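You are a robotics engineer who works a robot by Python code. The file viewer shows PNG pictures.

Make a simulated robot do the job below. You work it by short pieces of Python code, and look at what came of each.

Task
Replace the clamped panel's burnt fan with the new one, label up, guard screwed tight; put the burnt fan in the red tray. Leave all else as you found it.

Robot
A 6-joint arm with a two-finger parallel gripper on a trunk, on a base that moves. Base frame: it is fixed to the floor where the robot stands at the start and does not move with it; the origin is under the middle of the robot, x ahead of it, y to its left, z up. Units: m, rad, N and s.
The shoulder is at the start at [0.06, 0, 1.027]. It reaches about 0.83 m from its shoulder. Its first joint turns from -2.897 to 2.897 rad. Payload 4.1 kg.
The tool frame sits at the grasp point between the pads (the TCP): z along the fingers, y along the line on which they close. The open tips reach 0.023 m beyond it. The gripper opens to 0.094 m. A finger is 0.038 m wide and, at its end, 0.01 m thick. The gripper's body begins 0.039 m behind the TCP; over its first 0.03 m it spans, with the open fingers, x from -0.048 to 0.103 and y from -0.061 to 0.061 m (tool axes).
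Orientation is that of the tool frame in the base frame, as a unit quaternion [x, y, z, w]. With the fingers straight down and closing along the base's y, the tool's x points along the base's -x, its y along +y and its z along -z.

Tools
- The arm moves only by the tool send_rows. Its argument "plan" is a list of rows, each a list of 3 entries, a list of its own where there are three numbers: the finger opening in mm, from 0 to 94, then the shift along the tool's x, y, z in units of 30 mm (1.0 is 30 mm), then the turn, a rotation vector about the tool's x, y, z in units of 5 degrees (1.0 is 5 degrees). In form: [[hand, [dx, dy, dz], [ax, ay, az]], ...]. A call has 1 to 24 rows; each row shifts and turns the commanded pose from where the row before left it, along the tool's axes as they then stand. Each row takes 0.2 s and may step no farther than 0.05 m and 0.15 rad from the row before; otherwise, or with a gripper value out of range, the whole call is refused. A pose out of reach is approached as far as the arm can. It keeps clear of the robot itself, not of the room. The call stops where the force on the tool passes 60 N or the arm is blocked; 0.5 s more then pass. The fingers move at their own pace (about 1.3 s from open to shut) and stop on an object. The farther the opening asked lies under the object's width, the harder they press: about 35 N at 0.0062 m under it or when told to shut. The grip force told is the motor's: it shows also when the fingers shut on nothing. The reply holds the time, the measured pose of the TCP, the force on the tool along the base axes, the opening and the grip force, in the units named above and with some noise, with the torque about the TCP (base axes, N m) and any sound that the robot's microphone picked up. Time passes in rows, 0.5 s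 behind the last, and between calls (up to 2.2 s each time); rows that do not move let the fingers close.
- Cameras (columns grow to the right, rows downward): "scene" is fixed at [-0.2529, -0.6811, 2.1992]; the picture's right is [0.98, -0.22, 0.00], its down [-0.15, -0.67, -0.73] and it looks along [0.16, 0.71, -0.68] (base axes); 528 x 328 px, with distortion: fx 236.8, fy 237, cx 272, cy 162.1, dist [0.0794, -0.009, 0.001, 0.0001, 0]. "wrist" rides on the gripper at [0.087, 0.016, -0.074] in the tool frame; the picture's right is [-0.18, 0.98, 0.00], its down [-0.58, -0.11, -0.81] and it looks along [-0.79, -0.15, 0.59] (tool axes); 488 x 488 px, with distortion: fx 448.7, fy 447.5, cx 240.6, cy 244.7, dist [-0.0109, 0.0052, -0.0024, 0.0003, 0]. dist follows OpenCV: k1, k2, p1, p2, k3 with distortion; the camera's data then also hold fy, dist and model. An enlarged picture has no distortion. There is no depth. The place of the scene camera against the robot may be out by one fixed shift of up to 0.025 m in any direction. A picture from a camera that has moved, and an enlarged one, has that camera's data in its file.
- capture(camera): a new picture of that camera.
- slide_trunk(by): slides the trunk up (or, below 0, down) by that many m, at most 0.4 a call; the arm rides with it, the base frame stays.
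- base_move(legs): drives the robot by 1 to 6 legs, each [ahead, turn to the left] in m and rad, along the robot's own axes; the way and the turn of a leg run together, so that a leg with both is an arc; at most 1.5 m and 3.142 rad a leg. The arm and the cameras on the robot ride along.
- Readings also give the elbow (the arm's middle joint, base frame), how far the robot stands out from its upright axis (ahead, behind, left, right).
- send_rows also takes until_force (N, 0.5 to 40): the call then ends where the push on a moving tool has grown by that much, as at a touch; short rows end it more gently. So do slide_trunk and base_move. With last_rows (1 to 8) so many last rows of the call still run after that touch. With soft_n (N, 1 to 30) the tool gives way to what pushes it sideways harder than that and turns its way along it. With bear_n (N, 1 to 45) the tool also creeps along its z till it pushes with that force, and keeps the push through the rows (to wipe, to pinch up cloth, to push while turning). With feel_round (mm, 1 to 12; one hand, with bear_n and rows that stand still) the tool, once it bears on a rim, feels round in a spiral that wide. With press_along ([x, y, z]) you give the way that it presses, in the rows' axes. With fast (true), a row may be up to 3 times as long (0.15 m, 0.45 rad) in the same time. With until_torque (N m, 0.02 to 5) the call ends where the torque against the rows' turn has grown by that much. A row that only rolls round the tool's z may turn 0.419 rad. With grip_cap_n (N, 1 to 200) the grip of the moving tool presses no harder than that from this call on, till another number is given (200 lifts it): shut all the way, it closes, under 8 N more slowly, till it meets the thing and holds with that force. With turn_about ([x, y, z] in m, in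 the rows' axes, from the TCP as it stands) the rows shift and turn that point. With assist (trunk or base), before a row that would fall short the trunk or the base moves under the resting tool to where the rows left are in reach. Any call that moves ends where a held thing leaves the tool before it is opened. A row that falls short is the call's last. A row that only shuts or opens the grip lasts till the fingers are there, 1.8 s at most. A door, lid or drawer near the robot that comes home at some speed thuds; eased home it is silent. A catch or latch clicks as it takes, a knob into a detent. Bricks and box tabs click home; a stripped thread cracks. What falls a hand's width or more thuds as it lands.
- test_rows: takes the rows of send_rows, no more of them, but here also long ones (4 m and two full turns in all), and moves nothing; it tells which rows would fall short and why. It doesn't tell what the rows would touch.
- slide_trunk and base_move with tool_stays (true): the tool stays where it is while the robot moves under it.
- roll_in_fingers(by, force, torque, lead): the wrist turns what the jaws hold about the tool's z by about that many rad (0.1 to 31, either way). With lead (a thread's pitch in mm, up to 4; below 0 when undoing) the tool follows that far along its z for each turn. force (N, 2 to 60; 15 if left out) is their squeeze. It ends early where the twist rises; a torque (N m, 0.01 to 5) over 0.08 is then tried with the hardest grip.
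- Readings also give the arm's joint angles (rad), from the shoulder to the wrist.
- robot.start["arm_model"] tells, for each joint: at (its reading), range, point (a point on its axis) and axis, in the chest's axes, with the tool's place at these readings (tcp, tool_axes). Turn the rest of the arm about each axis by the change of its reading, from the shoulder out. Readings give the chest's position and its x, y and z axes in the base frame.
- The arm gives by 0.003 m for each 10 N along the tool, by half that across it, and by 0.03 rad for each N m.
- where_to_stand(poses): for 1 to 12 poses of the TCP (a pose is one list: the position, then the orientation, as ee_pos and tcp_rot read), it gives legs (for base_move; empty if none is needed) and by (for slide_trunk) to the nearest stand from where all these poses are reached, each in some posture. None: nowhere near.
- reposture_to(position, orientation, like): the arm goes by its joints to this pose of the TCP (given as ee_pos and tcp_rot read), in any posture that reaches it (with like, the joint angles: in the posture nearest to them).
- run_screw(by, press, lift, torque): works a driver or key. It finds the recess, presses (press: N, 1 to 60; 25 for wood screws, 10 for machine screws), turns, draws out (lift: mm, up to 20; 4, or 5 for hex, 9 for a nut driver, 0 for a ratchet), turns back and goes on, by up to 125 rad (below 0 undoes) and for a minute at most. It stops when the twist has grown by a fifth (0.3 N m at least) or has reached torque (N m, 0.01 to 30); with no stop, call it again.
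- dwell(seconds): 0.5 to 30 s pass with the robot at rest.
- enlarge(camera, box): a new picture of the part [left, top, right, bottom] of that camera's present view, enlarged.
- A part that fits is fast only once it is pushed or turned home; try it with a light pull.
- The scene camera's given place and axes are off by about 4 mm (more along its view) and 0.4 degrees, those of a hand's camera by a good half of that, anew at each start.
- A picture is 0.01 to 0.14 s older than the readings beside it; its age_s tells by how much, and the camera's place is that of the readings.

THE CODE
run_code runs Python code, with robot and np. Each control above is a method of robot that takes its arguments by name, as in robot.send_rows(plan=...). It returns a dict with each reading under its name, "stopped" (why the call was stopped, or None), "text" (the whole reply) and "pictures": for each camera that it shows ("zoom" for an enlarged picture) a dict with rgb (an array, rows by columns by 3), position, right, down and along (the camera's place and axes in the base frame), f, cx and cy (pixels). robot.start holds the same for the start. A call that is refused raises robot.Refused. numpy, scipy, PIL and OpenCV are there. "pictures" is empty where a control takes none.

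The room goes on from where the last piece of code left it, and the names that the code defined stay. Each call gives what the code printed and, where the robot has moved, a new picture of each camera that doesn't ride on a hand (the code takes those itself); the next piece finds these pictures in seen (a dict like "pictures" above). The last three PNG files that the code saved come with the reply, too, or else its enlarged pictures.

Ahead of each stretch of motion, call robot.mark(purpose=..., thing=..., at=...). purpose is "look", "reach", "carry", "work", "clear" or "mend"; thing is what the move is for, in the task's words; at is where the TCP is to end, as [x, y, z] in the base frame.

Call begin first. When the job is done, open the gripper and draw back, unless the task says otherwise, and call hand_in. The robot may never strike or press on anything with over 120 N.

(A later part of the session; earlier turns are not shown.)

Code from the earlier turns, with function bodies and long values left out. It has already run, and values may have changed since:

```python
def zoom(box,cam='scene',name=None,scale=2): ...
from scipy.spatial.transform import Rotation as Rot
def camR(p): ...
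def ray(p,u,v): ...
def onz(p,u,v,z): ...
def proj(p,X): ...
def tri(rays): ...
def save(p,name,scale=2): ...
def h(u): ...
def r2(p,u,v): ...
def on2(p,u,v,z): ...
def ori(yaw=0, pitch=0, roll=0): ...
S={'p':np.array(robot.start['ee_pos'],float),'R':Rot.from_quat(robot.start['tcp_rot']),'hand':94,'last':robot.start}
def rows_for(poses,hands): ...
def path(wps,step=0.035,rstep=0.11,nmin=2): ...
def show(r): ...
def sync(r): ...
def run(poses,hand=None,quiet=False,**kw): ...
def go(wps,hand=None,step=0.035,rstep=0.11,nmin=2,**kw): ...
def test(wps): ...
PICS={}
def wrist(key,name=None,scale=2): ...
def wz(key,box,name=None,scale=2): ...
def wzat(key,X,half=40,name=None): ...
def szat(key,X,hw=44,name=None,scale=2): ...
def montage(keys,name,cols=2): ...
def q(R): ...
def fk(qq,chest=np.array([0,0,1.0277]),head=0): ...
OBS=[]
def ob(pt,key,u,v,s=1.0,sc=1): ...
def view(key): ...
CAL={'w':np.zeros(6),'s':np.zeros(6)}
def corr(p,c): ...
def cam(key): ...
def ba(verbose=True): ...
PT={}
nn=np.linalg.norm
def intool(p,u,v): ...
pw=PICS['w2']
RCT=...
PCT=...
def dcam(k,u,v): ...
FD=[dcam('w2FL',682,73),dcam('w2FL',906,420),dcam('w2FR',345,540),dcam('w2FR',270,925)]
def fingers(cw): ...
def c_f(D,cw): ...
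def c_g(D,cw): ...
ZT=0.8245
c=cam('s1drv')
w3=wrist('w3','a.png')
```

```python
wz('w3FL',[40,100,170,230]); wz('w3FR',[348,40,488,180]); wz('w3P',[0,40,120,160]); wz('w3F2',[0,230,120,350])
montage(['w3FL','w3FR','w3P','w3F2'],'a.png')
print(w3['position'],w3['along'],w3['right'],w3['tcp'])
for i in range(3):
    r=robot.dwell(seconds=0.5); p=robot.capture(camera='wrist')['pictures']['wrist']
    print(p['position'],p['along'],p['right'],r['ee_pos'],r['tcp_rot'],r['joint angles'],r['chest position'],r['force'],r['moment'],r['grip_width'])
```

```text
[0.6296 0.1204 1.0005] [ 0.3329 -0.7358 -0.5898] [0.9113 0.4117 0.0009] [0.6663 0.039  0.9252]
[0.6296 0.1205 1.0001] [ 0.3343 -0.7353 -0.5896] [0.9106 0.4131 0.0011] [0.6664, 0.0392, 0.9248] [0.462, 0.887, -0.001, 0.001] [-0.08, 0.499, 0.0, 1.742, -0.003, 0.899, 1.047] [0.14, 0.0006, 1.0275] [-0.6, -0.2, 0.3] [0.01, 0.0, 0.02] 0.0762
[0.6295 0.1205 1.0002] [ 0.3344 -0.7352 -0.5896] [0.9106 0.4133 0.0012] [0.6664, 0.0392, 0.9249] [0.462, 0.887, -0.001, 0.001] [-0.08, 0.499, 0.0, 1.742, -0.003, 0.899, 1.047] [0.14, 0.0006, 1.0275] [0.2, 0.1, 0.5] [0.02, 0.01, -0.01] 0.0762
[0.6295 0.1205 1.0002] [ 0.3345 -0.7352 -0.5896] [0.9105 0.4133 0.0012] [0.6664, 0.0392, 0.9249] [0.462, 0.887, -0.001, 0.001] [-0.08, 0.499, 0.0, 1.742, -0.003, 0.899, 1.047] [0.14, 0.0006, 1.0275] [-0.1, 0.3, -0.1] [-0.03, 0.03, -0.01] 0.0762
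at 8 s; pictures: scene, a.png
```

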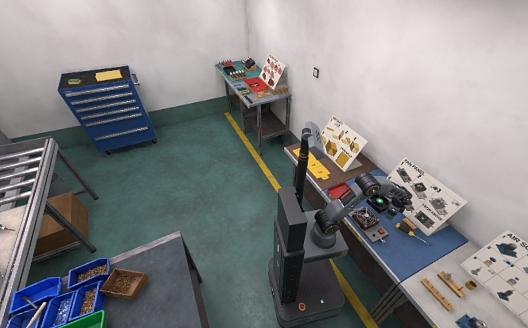

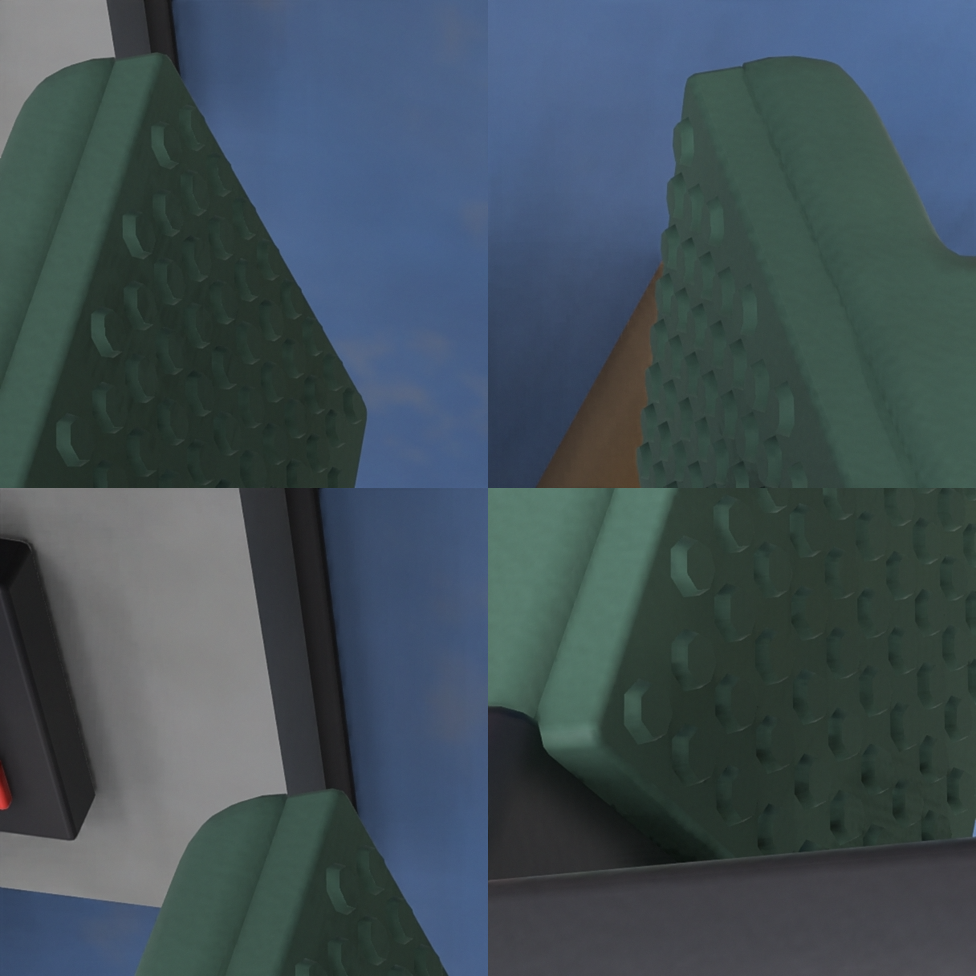

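```python
FD2=[dcam('w3FL',166,54),dcam('w3FL',368,408),dcam('w3FR',688,74)]
def fing(FD,cw,z=0.023):
    o=PCT+RCT.apply(cw[:3]); ds=(RCT*Rot.from_rotvec(cw[3:])).apply(FD)
    return np.array([o+d*(z-o[2])/d[2] for d in ds])
a=fing(FD,CAL['w']); b=fing(FD2,CAL['w']); print(a,b,(a[2,1]-a[0,1])-(b[2,1]-b[0,1]),0.0939-0.0762)
o=PCT+RCT.apply(CAL['w'][:3]); d=(RCT*Rot.from_rotvec(CAL['w'][3:])).apply(dcam('w3F2',600,748)); print(o,o+d*(b[0,1]-o[1])/d[1])
ob('H2','w3K',237.5,301);ob('K2','w3K',96,362);ob('K3','w3K',275,381);ob('DH','w3S',817,279,3);ob('SW','w3P',76,839,2)
ob('K5','w3K',74,233);ob('K5','s2drv',1106,600,2,3)
ob('SH','w3K',237,470);ob('SH','s2tip',920,304,1,3)
for n,(u,v) in dict(K0=(612,153),K1=(685,42),K2=(1169,499),K3=(1334,405),H1=(885,106),H2=(1128,334),P1=(47,727)).items(): ob(n,'s2drv',u,v,.7,3)
CONS=[c_g]; V=ba(False)
CONS=[c_f,c_g]; V=ba(); print({k:(v*1e3).round(2) for k,v in V.items()})
print(Rot.from_quat(w3['rot']).inv().apply(w3['position']-w3['tcp']))
```

```text
[[ 0.019  -0.0509  0.023 ]
 [-0.0202 -0.0508  0.023 ]
 [ 0.0188  0.051   0.023 ]
 [-0.0175  0.0511  0.023 ]] [[ 0.0189 -0.0415  0.023 ]
 [-0.0203 -0.0413  0.023 ]
 [ 0.019   0.0414  0.023 ]] 0.018997819820301617 0.017699999999999994
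[ 0.0856  0.0133 -0.0764] [ 0.0185 -0.0415 -0.0322]
cost 35.25702750942293 n 65
w [-2.5283  3.1871  4.4507  0.6804  2.2647 -3.0666] [0.5654 1.6335 1.2509 1.7017 1.768  1.6744]
s [-16.1178  -0.7977 -11.783    0.4712  -3.7178  -2.4184] [3.6512 4.584  3.9535 2.3995 2.503  1.7208]
big [('K5', 's2drv', [-2.9, 2.3])]
cost 49.14498188626589 n 65
w [-3.1505  1.3268  5.042  -0.2173  3.1028 -1.5346] [0.3737 0.406  0.665  1.6798 1.6328 1.5254]
s [-18.4516   1.4153 -10.3335   0.8603  -2.62    -2.7337] [3.5788 4.3294 3.798  2.3565 2.4517 1.6217]
A [0.4554 0.1092 0.8831] [0.6 0.4 0.8]
B [0.5834 0.0336 0.8831] [0.5 0.3 0.7]
C [0.4812 0.0074 0.8793] [0.5 0.3 0.7]
D [0.5568 0.1352 0.8793] [0.6 0.3 0.7]
DH [ 0.7108 -0.0083  0.8529] [0.6 0.5 0.8]
H1 [0.7748 0.0077 0.849 ] [0.5 0.5 0.8]
H2 [ 0.7849 -0.0312  0.849 ] [0.5 0.5 0.8]
K0 [0.7544 0.0232 0.8212] [0.5 0.5 0.9]
K1 [0.7545 0.0231 0.849 ] [0.5 0.5 0.8]
K2 [ 0.7744 -0.0546  0.8489] [0.5 0.5 0.8]
K3 [ 0.8053 -0.0465  0.849 ] [0.5 0.6 0.8]
K4 [0.7855 0.031  0.849 ] [0.6 0.5 0.8]
K5 [ 0.7747 -0.0547  0.8209] [0.6 0.7 1. ]
N1 [0.6541 0.116  0.8591] [0.7 0.4 1. ]
N2 [0.7538 0.149  0.8591] [0.7 0.6 1. ]
P1 [ 0.6177 -0.0481  0.8375] [0.4 0.4 0.7]
P2 [ 0.4919 -0.0808  0.8375] [0.5 0.4 0.7]
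SH [ 0.8478 -0.1014  0.8262] [0.7 0.7 0.9]
SW [ 0.5943 -0.0383  0.845 ] [0.4 0.3 0.6]
T0 [ 0.529  -0.3115  0.8176] [1.8 0.8 2.2]
T1 [ 0.6256 -0.3255  0.8202] [1.6 0.8 1.6]
T2 [ 0.662  -0.3169  0.8328] [1.9 0.8 1.8]
big [('K5', 's2drv', [-3.0, 2.3])]
{'w0': array([ 0.03,  0.05,  0.  , -0.25,  0.14, -0.03]), 'w1': array([ 0.23, -0.25,  0.06,  1.09,  1.28, -0.17]), 'w2': array([-0.08,  0.26, -0.06, -1.03, -0.54,  0.07]), 'w3': array([-0.1 ,  0.05,  0.14,  0.05, -0.45, -0.3 ])}
[ 0.0877  0.0166 -0.0753]
at 8 s; pictures: none, as the robot has not moved
```

```python
OBS=[o for o in OBS if o[0]!='K5']
PCT=np.array([0.0868,0.0164,-0.0743])
FOBS=[(0.0939,FD[0],FD[2]),(0.0762,FD2[0],FD2[2])]
def c_f(D,cw):
    a=fing(FD,cw); b=fing(FD2,cw)
    o=[(a[0,0]+a[1,0]+b[0,0]+b[1,0])/4/.0006,(a[0,0]-a[2,0]+b[0,0]-b[2,0])/.0005,(a[0,1]-a[1,1]+b[0,1]-b[1,1])/.0006]
    W=[];C=[]
    for w,l,r_ in FOBS:
        f=fing([l,r_],cw); W.append(f[1,1]-f[0,1]-w); C.append(f[:,1].mean())
    return o+[np.mean(C)/.0005,(W[0]-0.0015)/.0012]
CONS=[c_f,c_g]; V=ba()
def plane(k,a,b,sc=1):
    c=cam(k); H,W=c['rgb'].shape[:2]
    f=(lambda u,v:(u%W,v%H)) if sc==1 else (lambda u,v:((u+.5)/sc-.5,(v+.5)/sc-.5))
    o,d1=ray(c,*f(*a)); _,d2=ray(c,*f(*b)); n=np.cross(d1,d2); return o,n/nn(n)
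def rk(k,u,v,sc=1):
    c=cam(k); H,W=c['rgb'].shape[:2]
    return ray(c,u%W,v%H) if sc==1 else ray(c,(u+.5)/sc-.5,(v+.5)/sc-.5)
def hit(r,pl): return r[0]+r[1]*((pl[0]-r[0])@pl[1])/(r[1]@pl[1])
def atz(r,z): return r[0]+r[1]*(z-r[0][2])/r[1][2]
pl=plane('w3S2',(360,775),(398,970))
print(hit(rk('s2tip',272,264,3),pl),hit(rk('s2tip',1079,752,3),pl),hit(rk('s2drv',403,270,3),pl))
o,d1=rk('w3S',787,170); _,d2=rk('w3S2',398,970); n=np.cross(d1,d2); pl=(o,n/nn(n))
a,b,c=hit(rk('s2tip',272,264,3),pl),hit(rk('s2tip',1079,752,3),pl),hit(rk('s2drv',403,270,3),pl); print(a,b,c,nn(b-c),nn(a-c))
print(nn(atz(rk('w3S',652,172),c[2])-atz(rk('w3S',917,160),c[2])))
```

```text
cost 30.454981443263513 n 63
w [-2.5051  0.5442  6.5498  0.7681  1.537  -1.96  ] [0.4413 0.4938 0.6566 1.6879 1.6043 1.3794]
s [-17.6386   1.1631  -8.602    0.392   -2.4934  -1.7604] [3.5547 4.3534 3.7571 2.3602 2.4    1.5883]
A [0.4561 0.1095 0.8813] [0.6 0.4 0.8]
B [0.584  0.0338 0.8813] [0.5 0.3 0.8]
C [0.482  0.0075 0.8775] [0.5 0.4 0.8]
D [0.5575 0.1354 0.8775] [0.6 0.4 0.8]
DH [ 0.7112 -0.0084  0.8513] [0.6 0.5 0.9]
H1 [0.7752 0.0076 0.8473] [0.5 0.5 0.9]
H2 [ 0.7852 -0.0314  0.8473] [0.5 0.5 0.9]
K0 [0.7549 0.023  0.8195] [0.5 0.5 0.9]
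K1 [0.7549 0.023  0.8473] [0.5 0.5 0.9]
K2 [ 0.7748 -0.0548  0.8472] [0.5 0.5 0.9]
K3 [ 0.8057 -0.0467  0.8473] [0.5 0.6 0.9]
K4 [0.7859 0.0309 0.8473] [0.6 0.5 0.9]
N1 [0.6548 0.116  0.8572] [0.7 0.5 1. ]
N2 [0.7545 0.149  0.8572] [0.7 0.6 1. ]
P1 [ 0.6182 -0.0481  0.8359] [0.4 0.4 0.8]
P2 [ 0.4924 -0.0807  0.8359] [0.5 0.5 0.8]
SH [ 0.8481 -0.1016  0.8244] [0.7 0.7 1. ]
SW [ 0.5948 -0.0383  0.8435] [0.4 0.3 0.7]
T0 [ 0.5292 -0.3114  0.8162] [1.8 0.8 2.2]
T1 [ 0.6259 -0.3255  0.8186] [1.6 0.8 1.6]
T2 [ 0.6622 -0.3169  0.8311] [1.9 0.8 1.9]
big [('K0', 's1blk', [-0.9, 2.0])]
[ 0.7629 -0.0811  0.8308] [ 0.8243 -0.1625  0.8255] [0.7007 0.0019 0.8405]
[ 0.7631 -0.081   0.8306] [ 0.8243 -0.1625  0.8256] [0.7011 0.0021 0.8399] 0.20612058013390563 0.1041183653630105
0.032025558939952924
at 8 s; pictures: none, as the robot has not moved
```

```python
DRV_BUTT=np.array([0.7011,0.0021,0.839]); DRV_YAW=-53.2
dd=np.array([np.cos(np.radians(DRV_YAW)),np.sin(np.radians(DRV_YAW)),0])
g=DRV_BUTT+0.023*dd
robot.mark(purpose='reach',thing='screwdriver',at=[g[0],g[1],0.843])
r=go([([g[0]-0.003,g[1]+0.004,0.888],ori(DRV_YAW)),([g[0],g[1],0.852],ori(DRV_YAW))],hand=46,step=0.018)
w4=wrist('w4','a.png')
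szat('s4',[0.76,-0.035,0.84],hw=20,name='b.png')
wz('w4FL',[90,80,190,180]); wz('w4FR',[290,40,390,140]); montage(['w4FL','w4FR'],'c.png')
```

```text
t 10.0 stop None pos [0.7142, -0.0173, 0.8511] cmd [ 0.7149 -0.0163  0.852 ] rot err [0.   0.26 0.07] F [-0.2, 0.1, 0.5] M [-0.02, -0.03, 0.0] w 0.0461 gf 0.1 q [0.038, 0.757, 0.0, 1.552, 0.002, 0.836, 0.892]
   > joints allow a turn about the tool's z of: [2.094, -3.84]
at 10 s; pictures: scene, a.png, b.png, c.png
```

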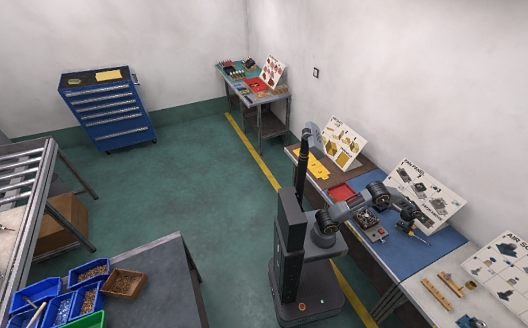

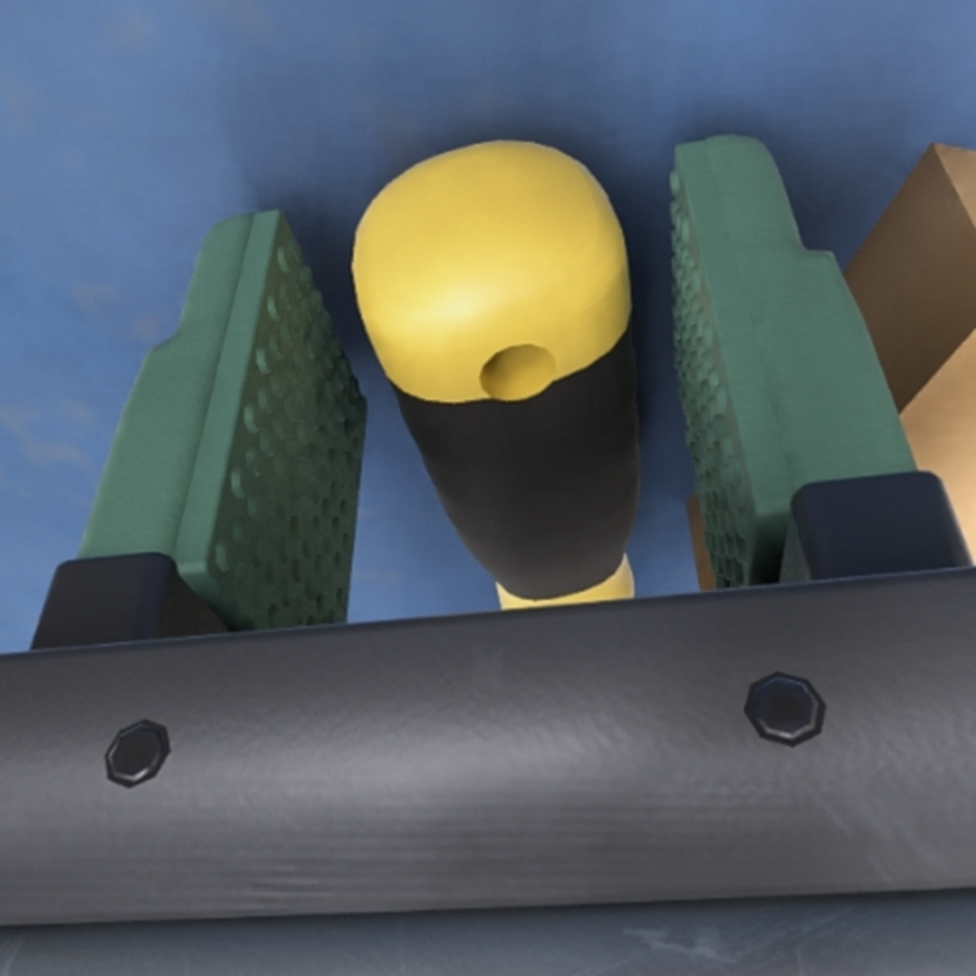

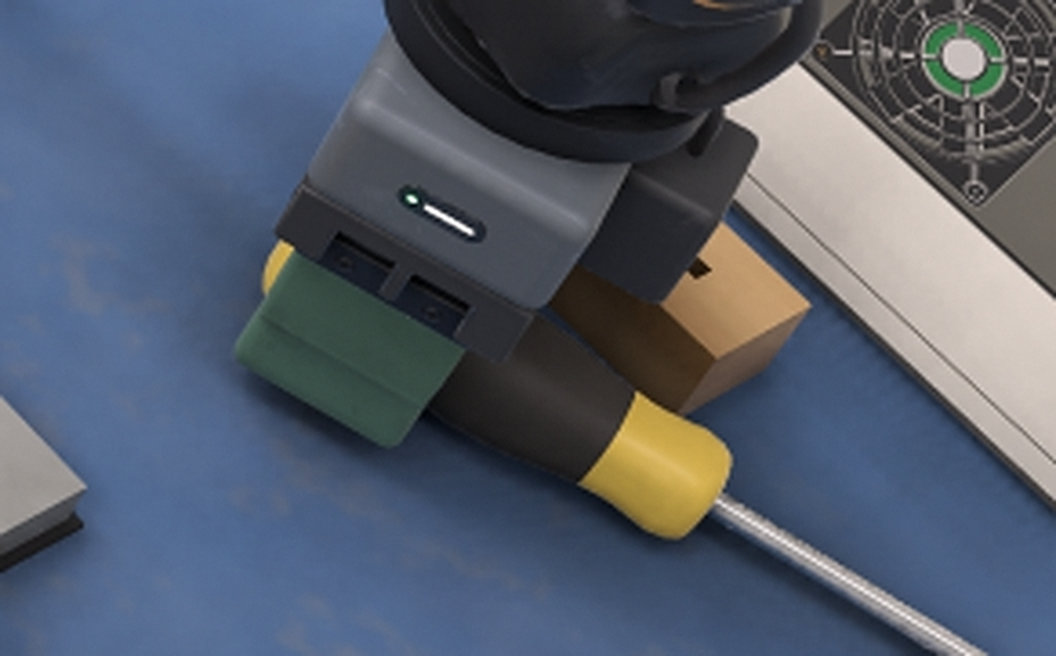

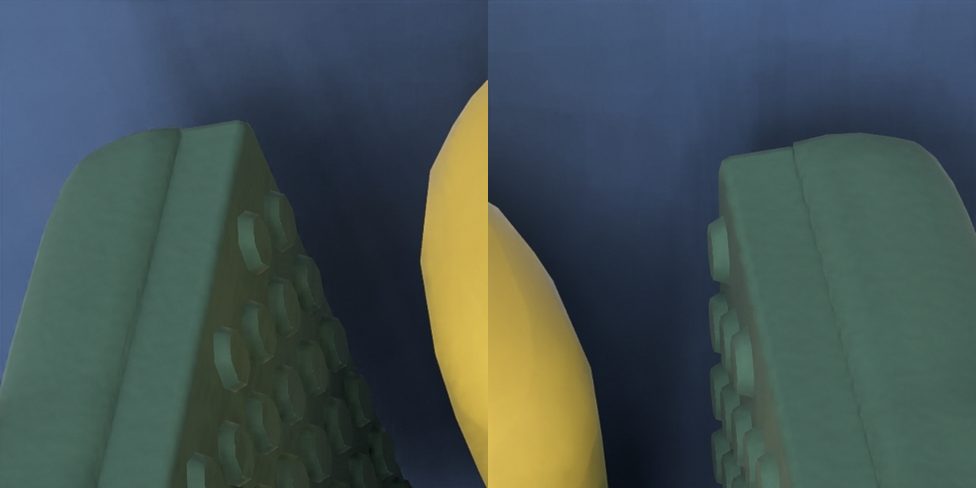

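```python
FOBS.append((0.0461,dcam('w4FL',247,121),dcam('w4FR',721,160)))
for w,l,r_ in FOBS:
    f=fing([l,r_],CAL['w']); print(w,f[1,1]-f[0,1]-w,f.mean(0))
wz('w4K',[408,40,488,120],'c.png',1)
r=go([([g[0],g[1],0.838],ori(DRV_YAW))],step=0.0015,until_force=2.5)
zc=r['ee_pos'][2]
r=run([([g[0],g[1],zc+0.0015],ori(DRV_YAW))],hand=40,quiet=True)
r=run([(S['p'],S['R'])]*2,hand=0)
w5=wrist('w5','a.png')
szat('s5',[0.76,-0.035,0.84],hw=20,name='b.png')
```

```text
0.0939 0.0024294467215715404 [0.0186 0.0001 0.023 ]
0.0762 0.00216541390184212 [0.0186 0.     0.023 ]
0.0461 0.002019838039754203 [0.0186 0.     0.023 ]
t 12.5 stop stopped in row 10: the force on the tool changed by as much as was asked; the commanded pose now lies on the row's line, as far along as the tool got pos [0.7139, -0.0163, 0.8431] cmd [ 0.7149 -0.0163  0.838 ] rot err [0.1  0.21 0.07] F [-0.5, 0.1, 1.6] M [0.0, -0.04, -0.02] w 0.0461 gf 0.0 q [0.038, 0.777, 0.0, 1.55, 0.002, 0.819, 0.892]
   > joints allow a turn about the tool's z of: [2.094, -3.84]
   > stopped in row 10: the force on the tool changed by as much as was asked; the commanded pose now lies on the row's line, as far along as the tool got
t 14.2 stop None pos [0.7142, -0.0165, 0.8444] cmd [ 0.7149 -0.0163  0.8446] rot err [-0.   -0.26 -0.03] F [-0.3, -0.8, 0.2] M [0.0, 0.03, -0.02] w 0.0323 gf 35.2 q [0.037, 0.773, 0.0, 1.553, 0.0, 0.81, 0.895]
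   > mean force: [0.08, 0.1, -0.34]
   > joints allow a turn about the tool's z of: [2.094, -3.84]
at 14 s; pictures: scene, c.png, a.png, b.png
```

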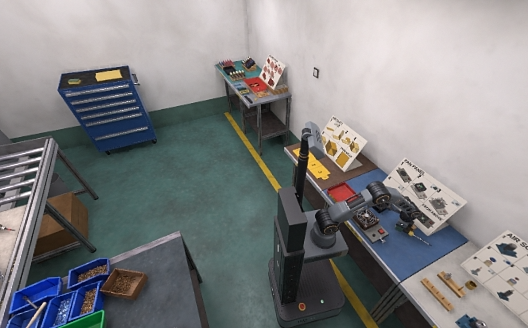

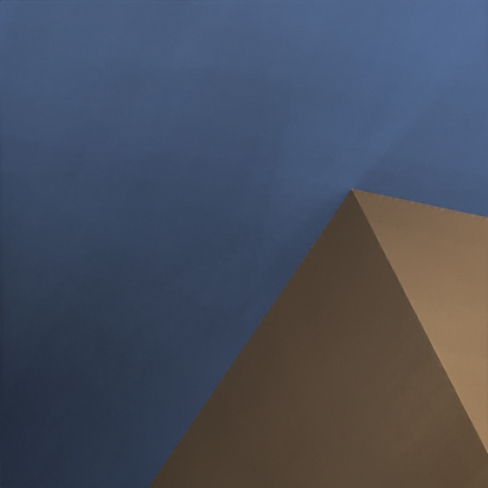

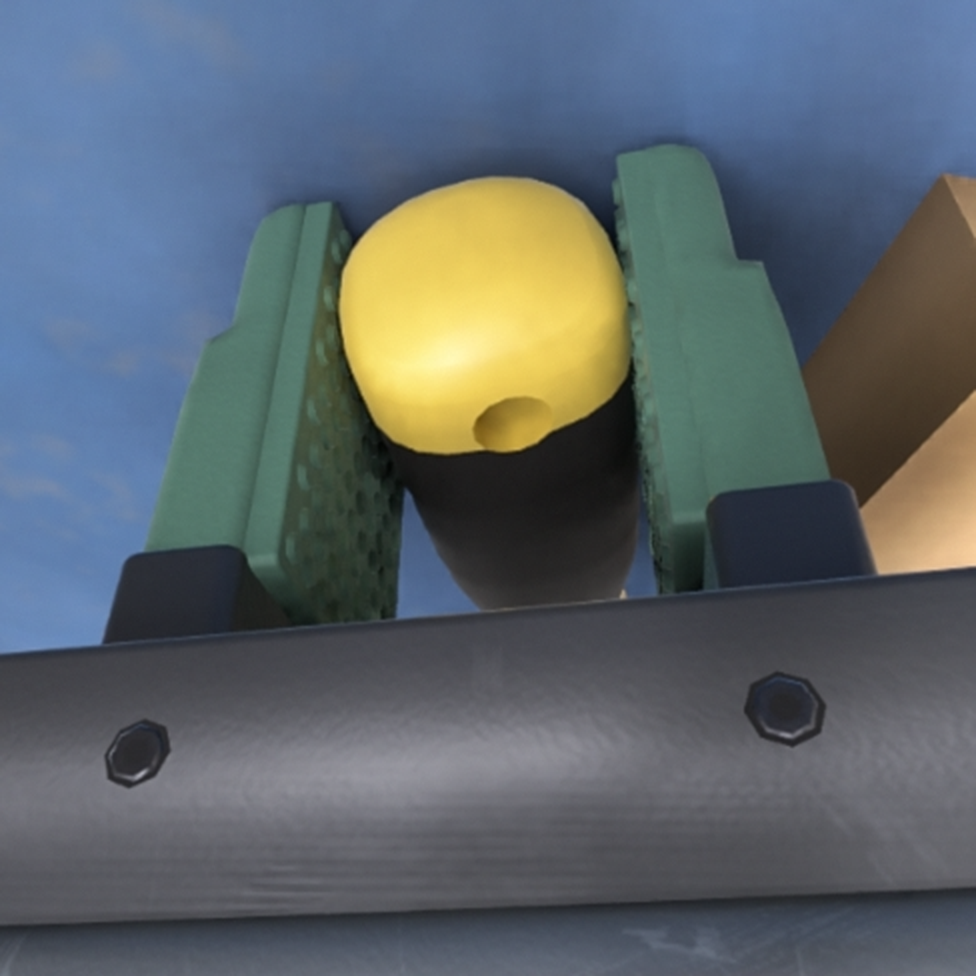

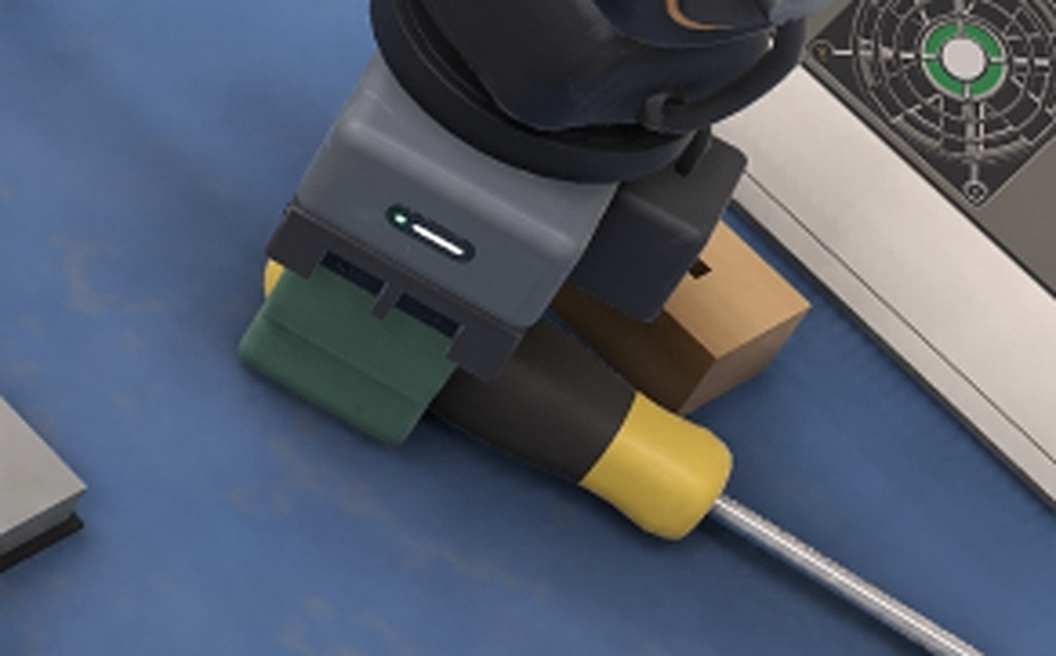

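```python
ZT=0.8205
Rg=Rot.from_quat(S['last']['tcp_rot']); pg=np.array(S['last']['ee_pos'])
TIP=Rg.inv().apply(np.array([0.8243,-0.1625,0.8245])-pg); BUTT=Rg.inv().apply(DRV_BUTT-pg); print(TIP,BUTT)
PY=-105
Rp=ori(PY,-84); spot=np.array([0.68,-0.15,ZT])
pp=spot+[0,0,0.008]-Rp.apply(TIP); print(pp)
wps=[([0.708,-0.024,0.89],ori(-57,-7)),([0.69,-0.08,0.985],ori(-80,-42)),(pp,Rp)]
ps=path(wps,rstep=0.13)
for p_,R_ in ps: print(p_,p_+R_.apply(TIP))
print(robot.test_rows(plan=rows_for(ps,[0]*len(ps)))['text'])
test(wps+[(pp,ori(PY,-40)),(pp,ori(PY,0))])
```

```text
[-0.1828  0.0007  0.0204] [0.0228 0.0006 0.0053]
[ 0.679  -0.1509  1.0124]
[ 0.7129 -0.0181  0.8581] [ 0.8199 -0.1654  0.8317]
[ 0.7089 -0.0226  0.8844] [ 0.809  -0.1719  0.8453]
[ 0.7047 -0.0302  0.9091] [ 0.7927 -0.181   0.8511]
[ 0.7009 -0.0396  0.9312] [ 0.7755 -0.1891  0.8542]
[ 0.6975 -0.0501  0.9506] [ 0.7581 -0.1954  0.8555]
[ 0.6944 -0.0612  0.9667] [ 0.7407 -0.1995  0.8546]
[ 0.6917 -0.0724  0.979 ] [ 0.7236 -0.201   0.8513]
[ 0.6893 -0.0832  0.9871] [ 0.7092 -0.199   0.8455]
[ 0.6871 -0.0939  0.9937] [ 0.7007 -0.1937  0.8398]
[ 0.6851 -0.1048  0.9997] [ 0.6935 -0.187   0.8353]
[ 0.6832 -0.1158  1.0048] [ 0.6878 -0.179   0.8321]
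[ 0.6815 -0.127   1.0087] [ 0.6835 -0.17    0.8299]
[ 0.6802 -0.1383  1.0114] [ 0.6809 -0.1606  0.8288]
[ 0.6793 -0.1469  1.0123] [ 0.6801 -0.1534  0.8285]
[ 0.679  -0.1509  1.0124] [ 0.68   -0.15    0.8285]
every row is in reach
every row is in reach
at 14 s; pictures: scene
```

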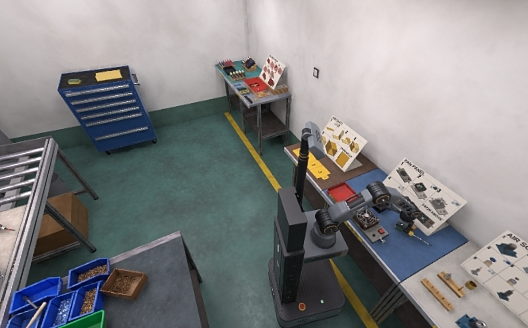

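```python
robot.mark(purpose='carry',thing='screwdriver, stood on its tip to swing it in line with the fingers',at=(pp-[0,0,0.008]).tolist())
wps=[([0.707,-0.024,0.892],ori(-57,-6)),([0.69,-0.08,0.995],ori(-80,-42)),(pp+[0,0,0.004],Rp)]
r=go(wps,rstep=0.13)
szat('s6',[0.69,-0.15,0.92],hw=40,name='b.png')
wrist('w6','a.png')
```

```text
t 17.8 stop None pos [0.6769, -0.1499, 1.0165] cmd [ 0.679  -0.1509  1.0164] rot err [ 0.   -0.28 -0.24] F [-0.1, -0.3, -0.8] M [0.03, 0.02, 0.04] w 0.0323 gf 35.0 q [0.642, 0.812, 0.0, 1.435, 1.253, 1.792, 0.838]
   > joints allow a turn about the tool's z of: [2.094, -3.84]
at 18 s; pictures: scene, b.png, a.png
```

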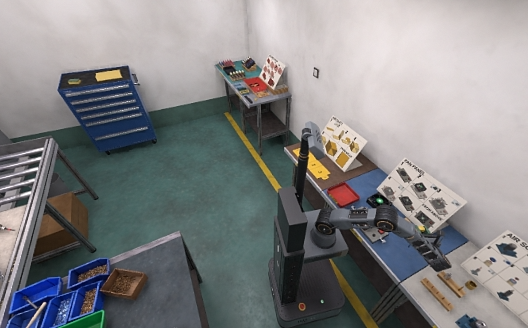

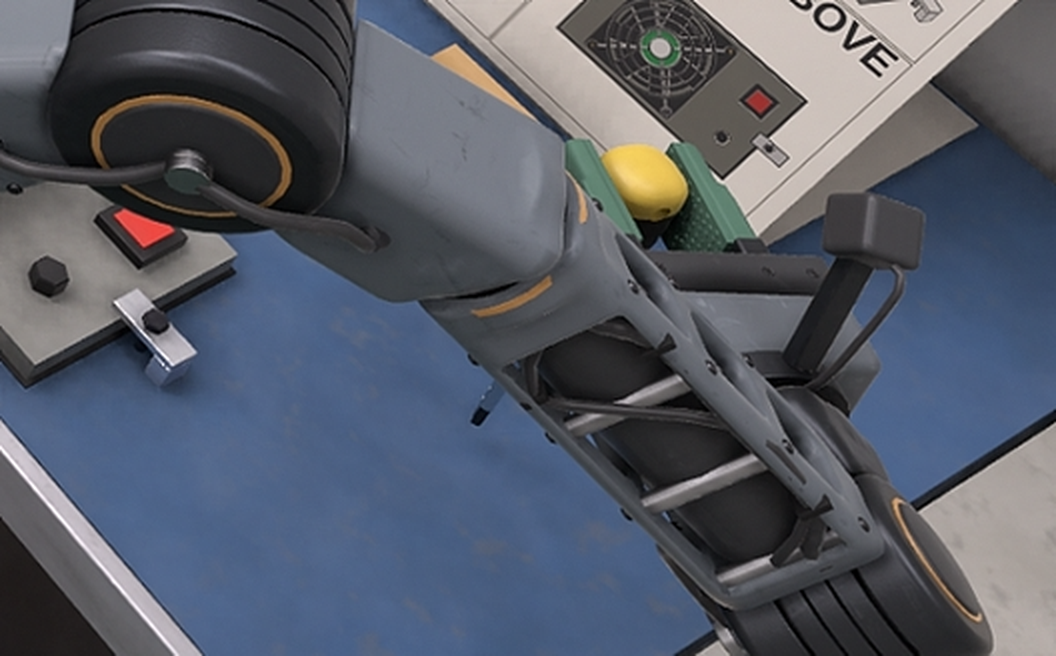

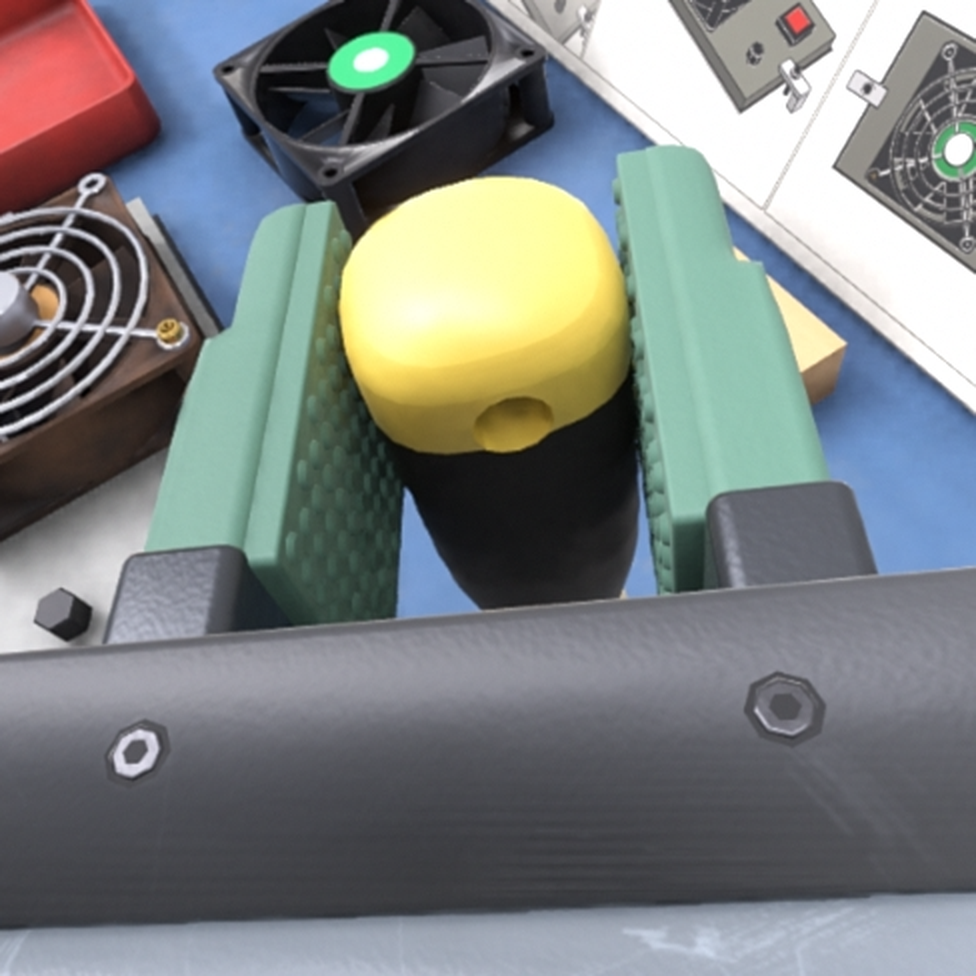

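```python
wzat('w6B',PT['B']); wzat('w6D',PT['D']); wz('w6N',[95,0,195,100]); wz('w6N2',[180,0,280,100]); montage(['w6B','w6D','w6N','w6N2'],'c.png')
r=go([(pp-[0,0,0.016],Rp)],step=0.0025,until_force=4)
szat('s7t',spot,hw=8)
pc=S['p'].copy(); print('tip',pc+S['R'].apply(TIP))
robot.mark(purpose='work',thing='screwdriver: pivot it in line with the fingers',at=(pc+[0,0,0.0]).tolist())
CP=np.array([0,0,0.0065]); cw=pc+Rp.apply(CP)
def pivot(a0,a1,n,feed):
    global cw
    ps=[]
    for i in range(1,n+1):
        R_=ori(PY,a0+(a1-a0)*i/n); ps.append((cw-[0,0,feed*i/n]-R_.apply(CP),R_))
    cw=cw-[0,0,feed]
    return ps
ps=[(pc,Rp)]*2+pivot(-84,-60,6,0.003)
r=run(ps,hand=0,grip_cap_n=8)
szat('s8t',spot,hw=8); szat('s8',[0.69,-0.15,0.92],hw=40); montage(['s7t','s8t','s8'],'b.png')
wrist('w8','a.png')
```

```text
t 20.0 stop stopped in row 9: the force on the tool changed by as much as was asked; the commanded pose now lies on the row's line, as far along as the tool got pos [0.6782, -0.1524, 1.0023] cmd [ 0.679  -0.1509  0.9964] rot err [ 0.1  -0.41 -0.23] F [0.0, 0.0, -0.2] M [0.0, -0.09, -0.04] w 0.0323 gf 35.4 q [0.644, 0.838, 0.0, 1.431, 1.248, 1.785, 0.813]
   > joints allow a turn about the tool's z of: [2.094, -3.665]
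   > stopped in row 9: the force on the tool changed by as much as was asked; the commanded pose now lies on the row's line, as far along as the tool got
tip [ 0.6805 -0.1511  0.8184]
t 22.5 stop None pos [0.6775, -0.1506, 1.0026] cmd [ 0.6784 -0.1516  1.0019] rot err [-0.29  0.31  0.24] F [0.6, 0.5, 0.9] M [0.03, 0.01, 0.03] w 0.0317 gf 6.0 q [0.6, 0.696, 0.0, 1.445, 0.951, 1.541, 0.92]
   > joints allow a turn about the tool's z of: [2.094, -3.84]
at 23 s; pictures: scene, c.png, b.png, a.png
```

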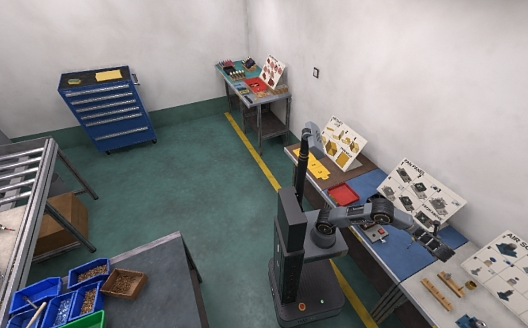

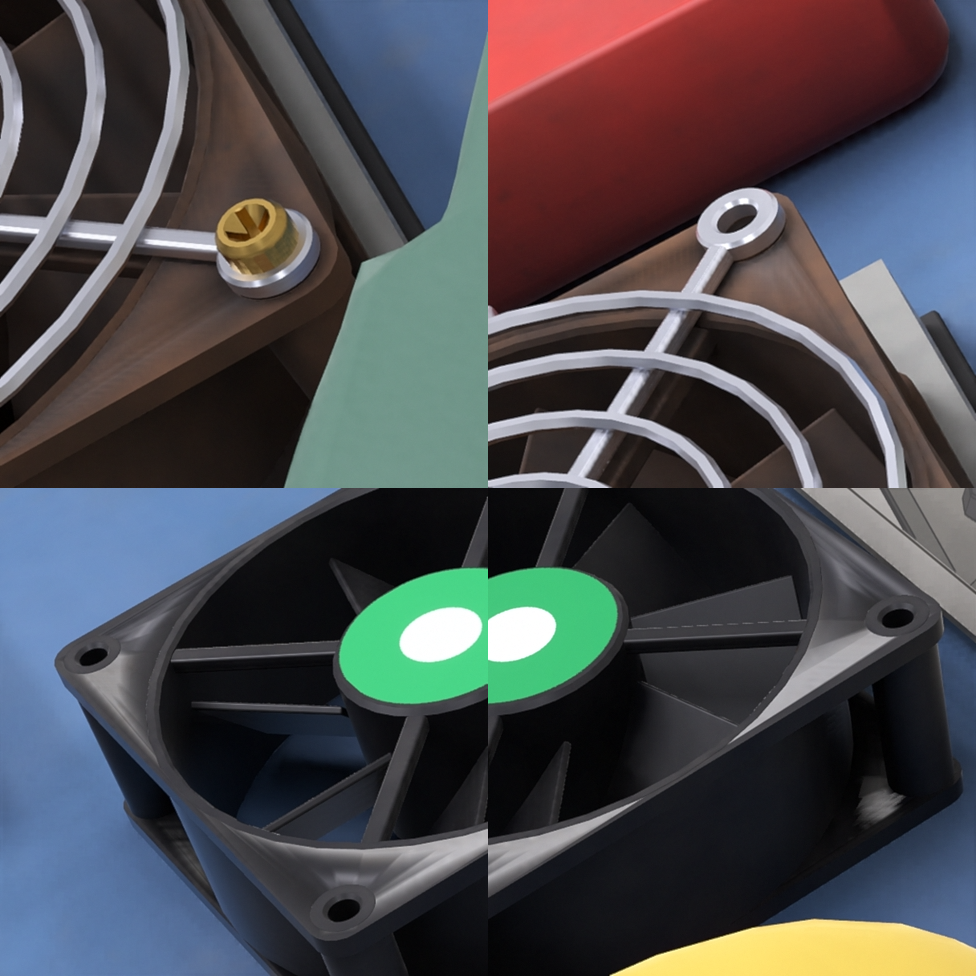

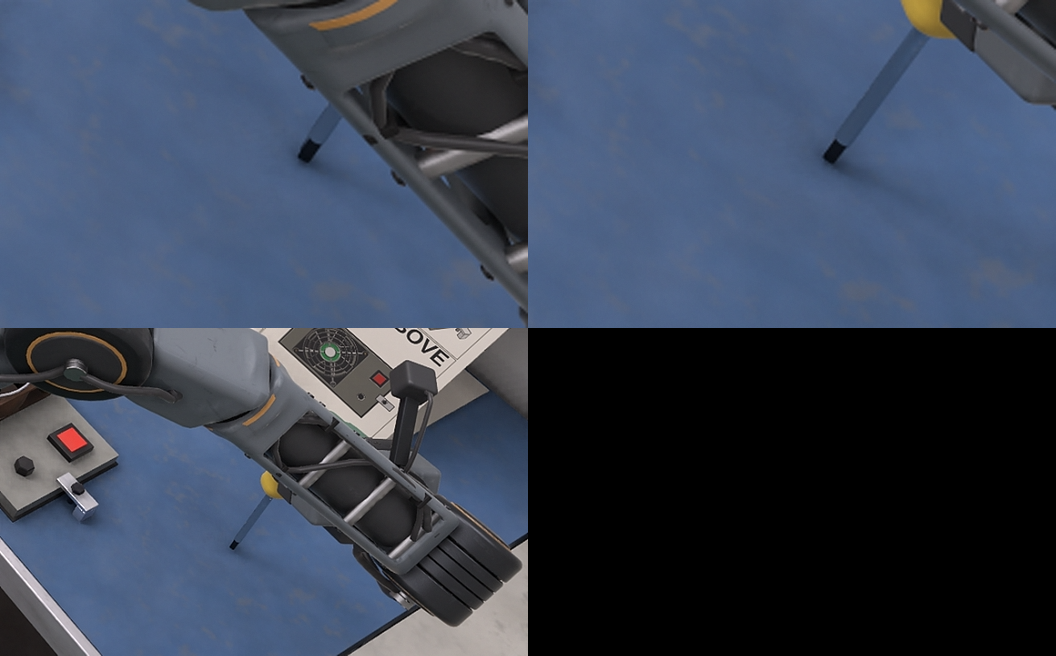

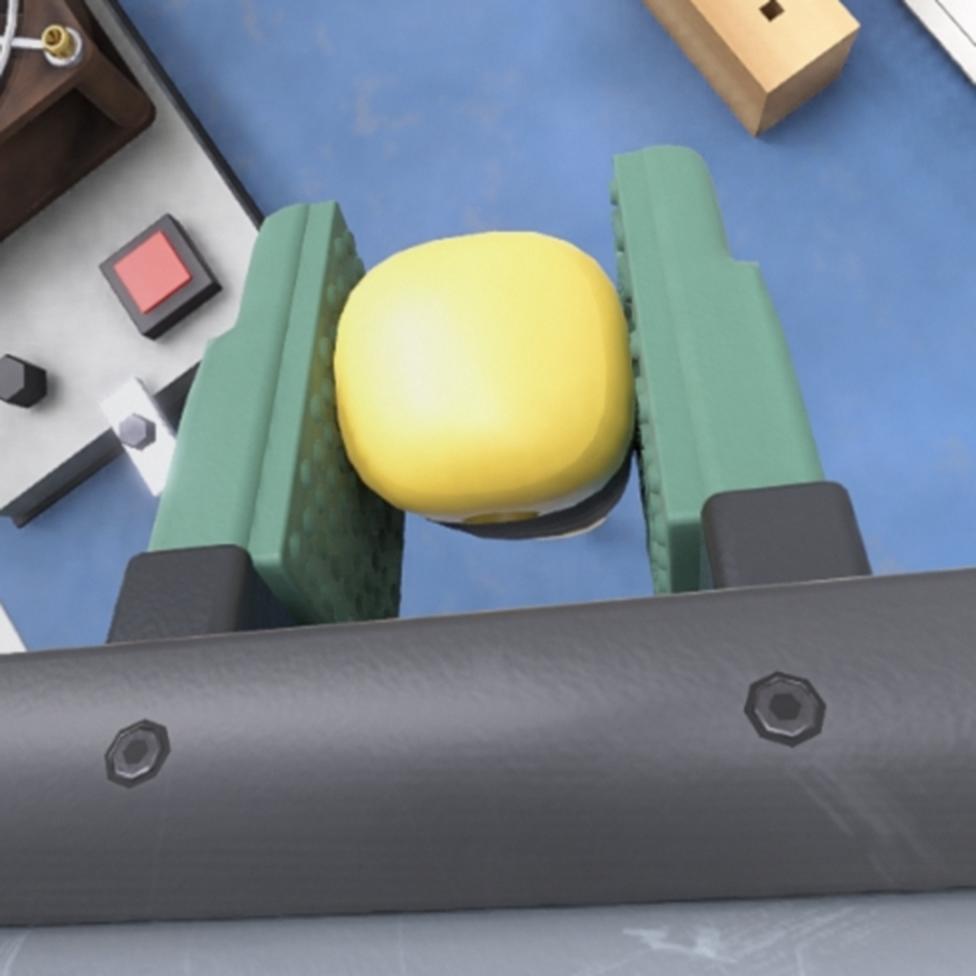

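```python
wzat('w8B',PT['B']); wzat('w8K',PT['K2'],60); wzat('w8P',PT['SW'],50); montage(['w8B','w8K','w8P'],'c.png')
def tray(k,u,v,sc=1):
    if sc!=1: u,v=(u+.5)/sc-.5,(v+.5)/sc-.5
    c=CAL['w']; return PCT+RCT.apply(c[:3]),(RCT*Rot.from_rotvec(c[3:])).apply(dcam(k,u,v))
def bysize(k,a,b,W,sc=2):
    o,d1=tray(k,*a,sc); _,d2=tray(k,*b,sc); m=(d1+d2)/nn(d1+d2); return o+m*W/nn(d1-d2)
print(bysize('w5',(340,308),(627,272),0.0315),bysize('w8',(335,385),(634,365),0.0315))
r=run(pivot(-60,-30,6,0.005),hand=0)
szat('s9t',spot,hw=8); szat('s9',[0.69,-0.15,0.92],hw=40); montage(['s9t','s9'],'b.png')
wrist('w9','a.png')
```

```text
[0.0162 0.0009 0.0056] [ 0.0132  0.0004 -0.0043]
t 24.1 stop None pos [0.6789, -0.1489, 1.0012] cmd [ 0.679  -0.1493  0.9992] rot err [-0.14  0.17  0.32] F [-0.1, 0.0, 2.3] M [0.12, -0.01, -0.01] w 0.0318 gf 6.1 q [0.478, 0.555, 0.0, 1.48, 0.532, 1.274, 1.15]
   > joints allow a turn about the tool's z of: [1.745, -4.014]
at 24 s; pictures: scene, c.png, b.png, a.png
```

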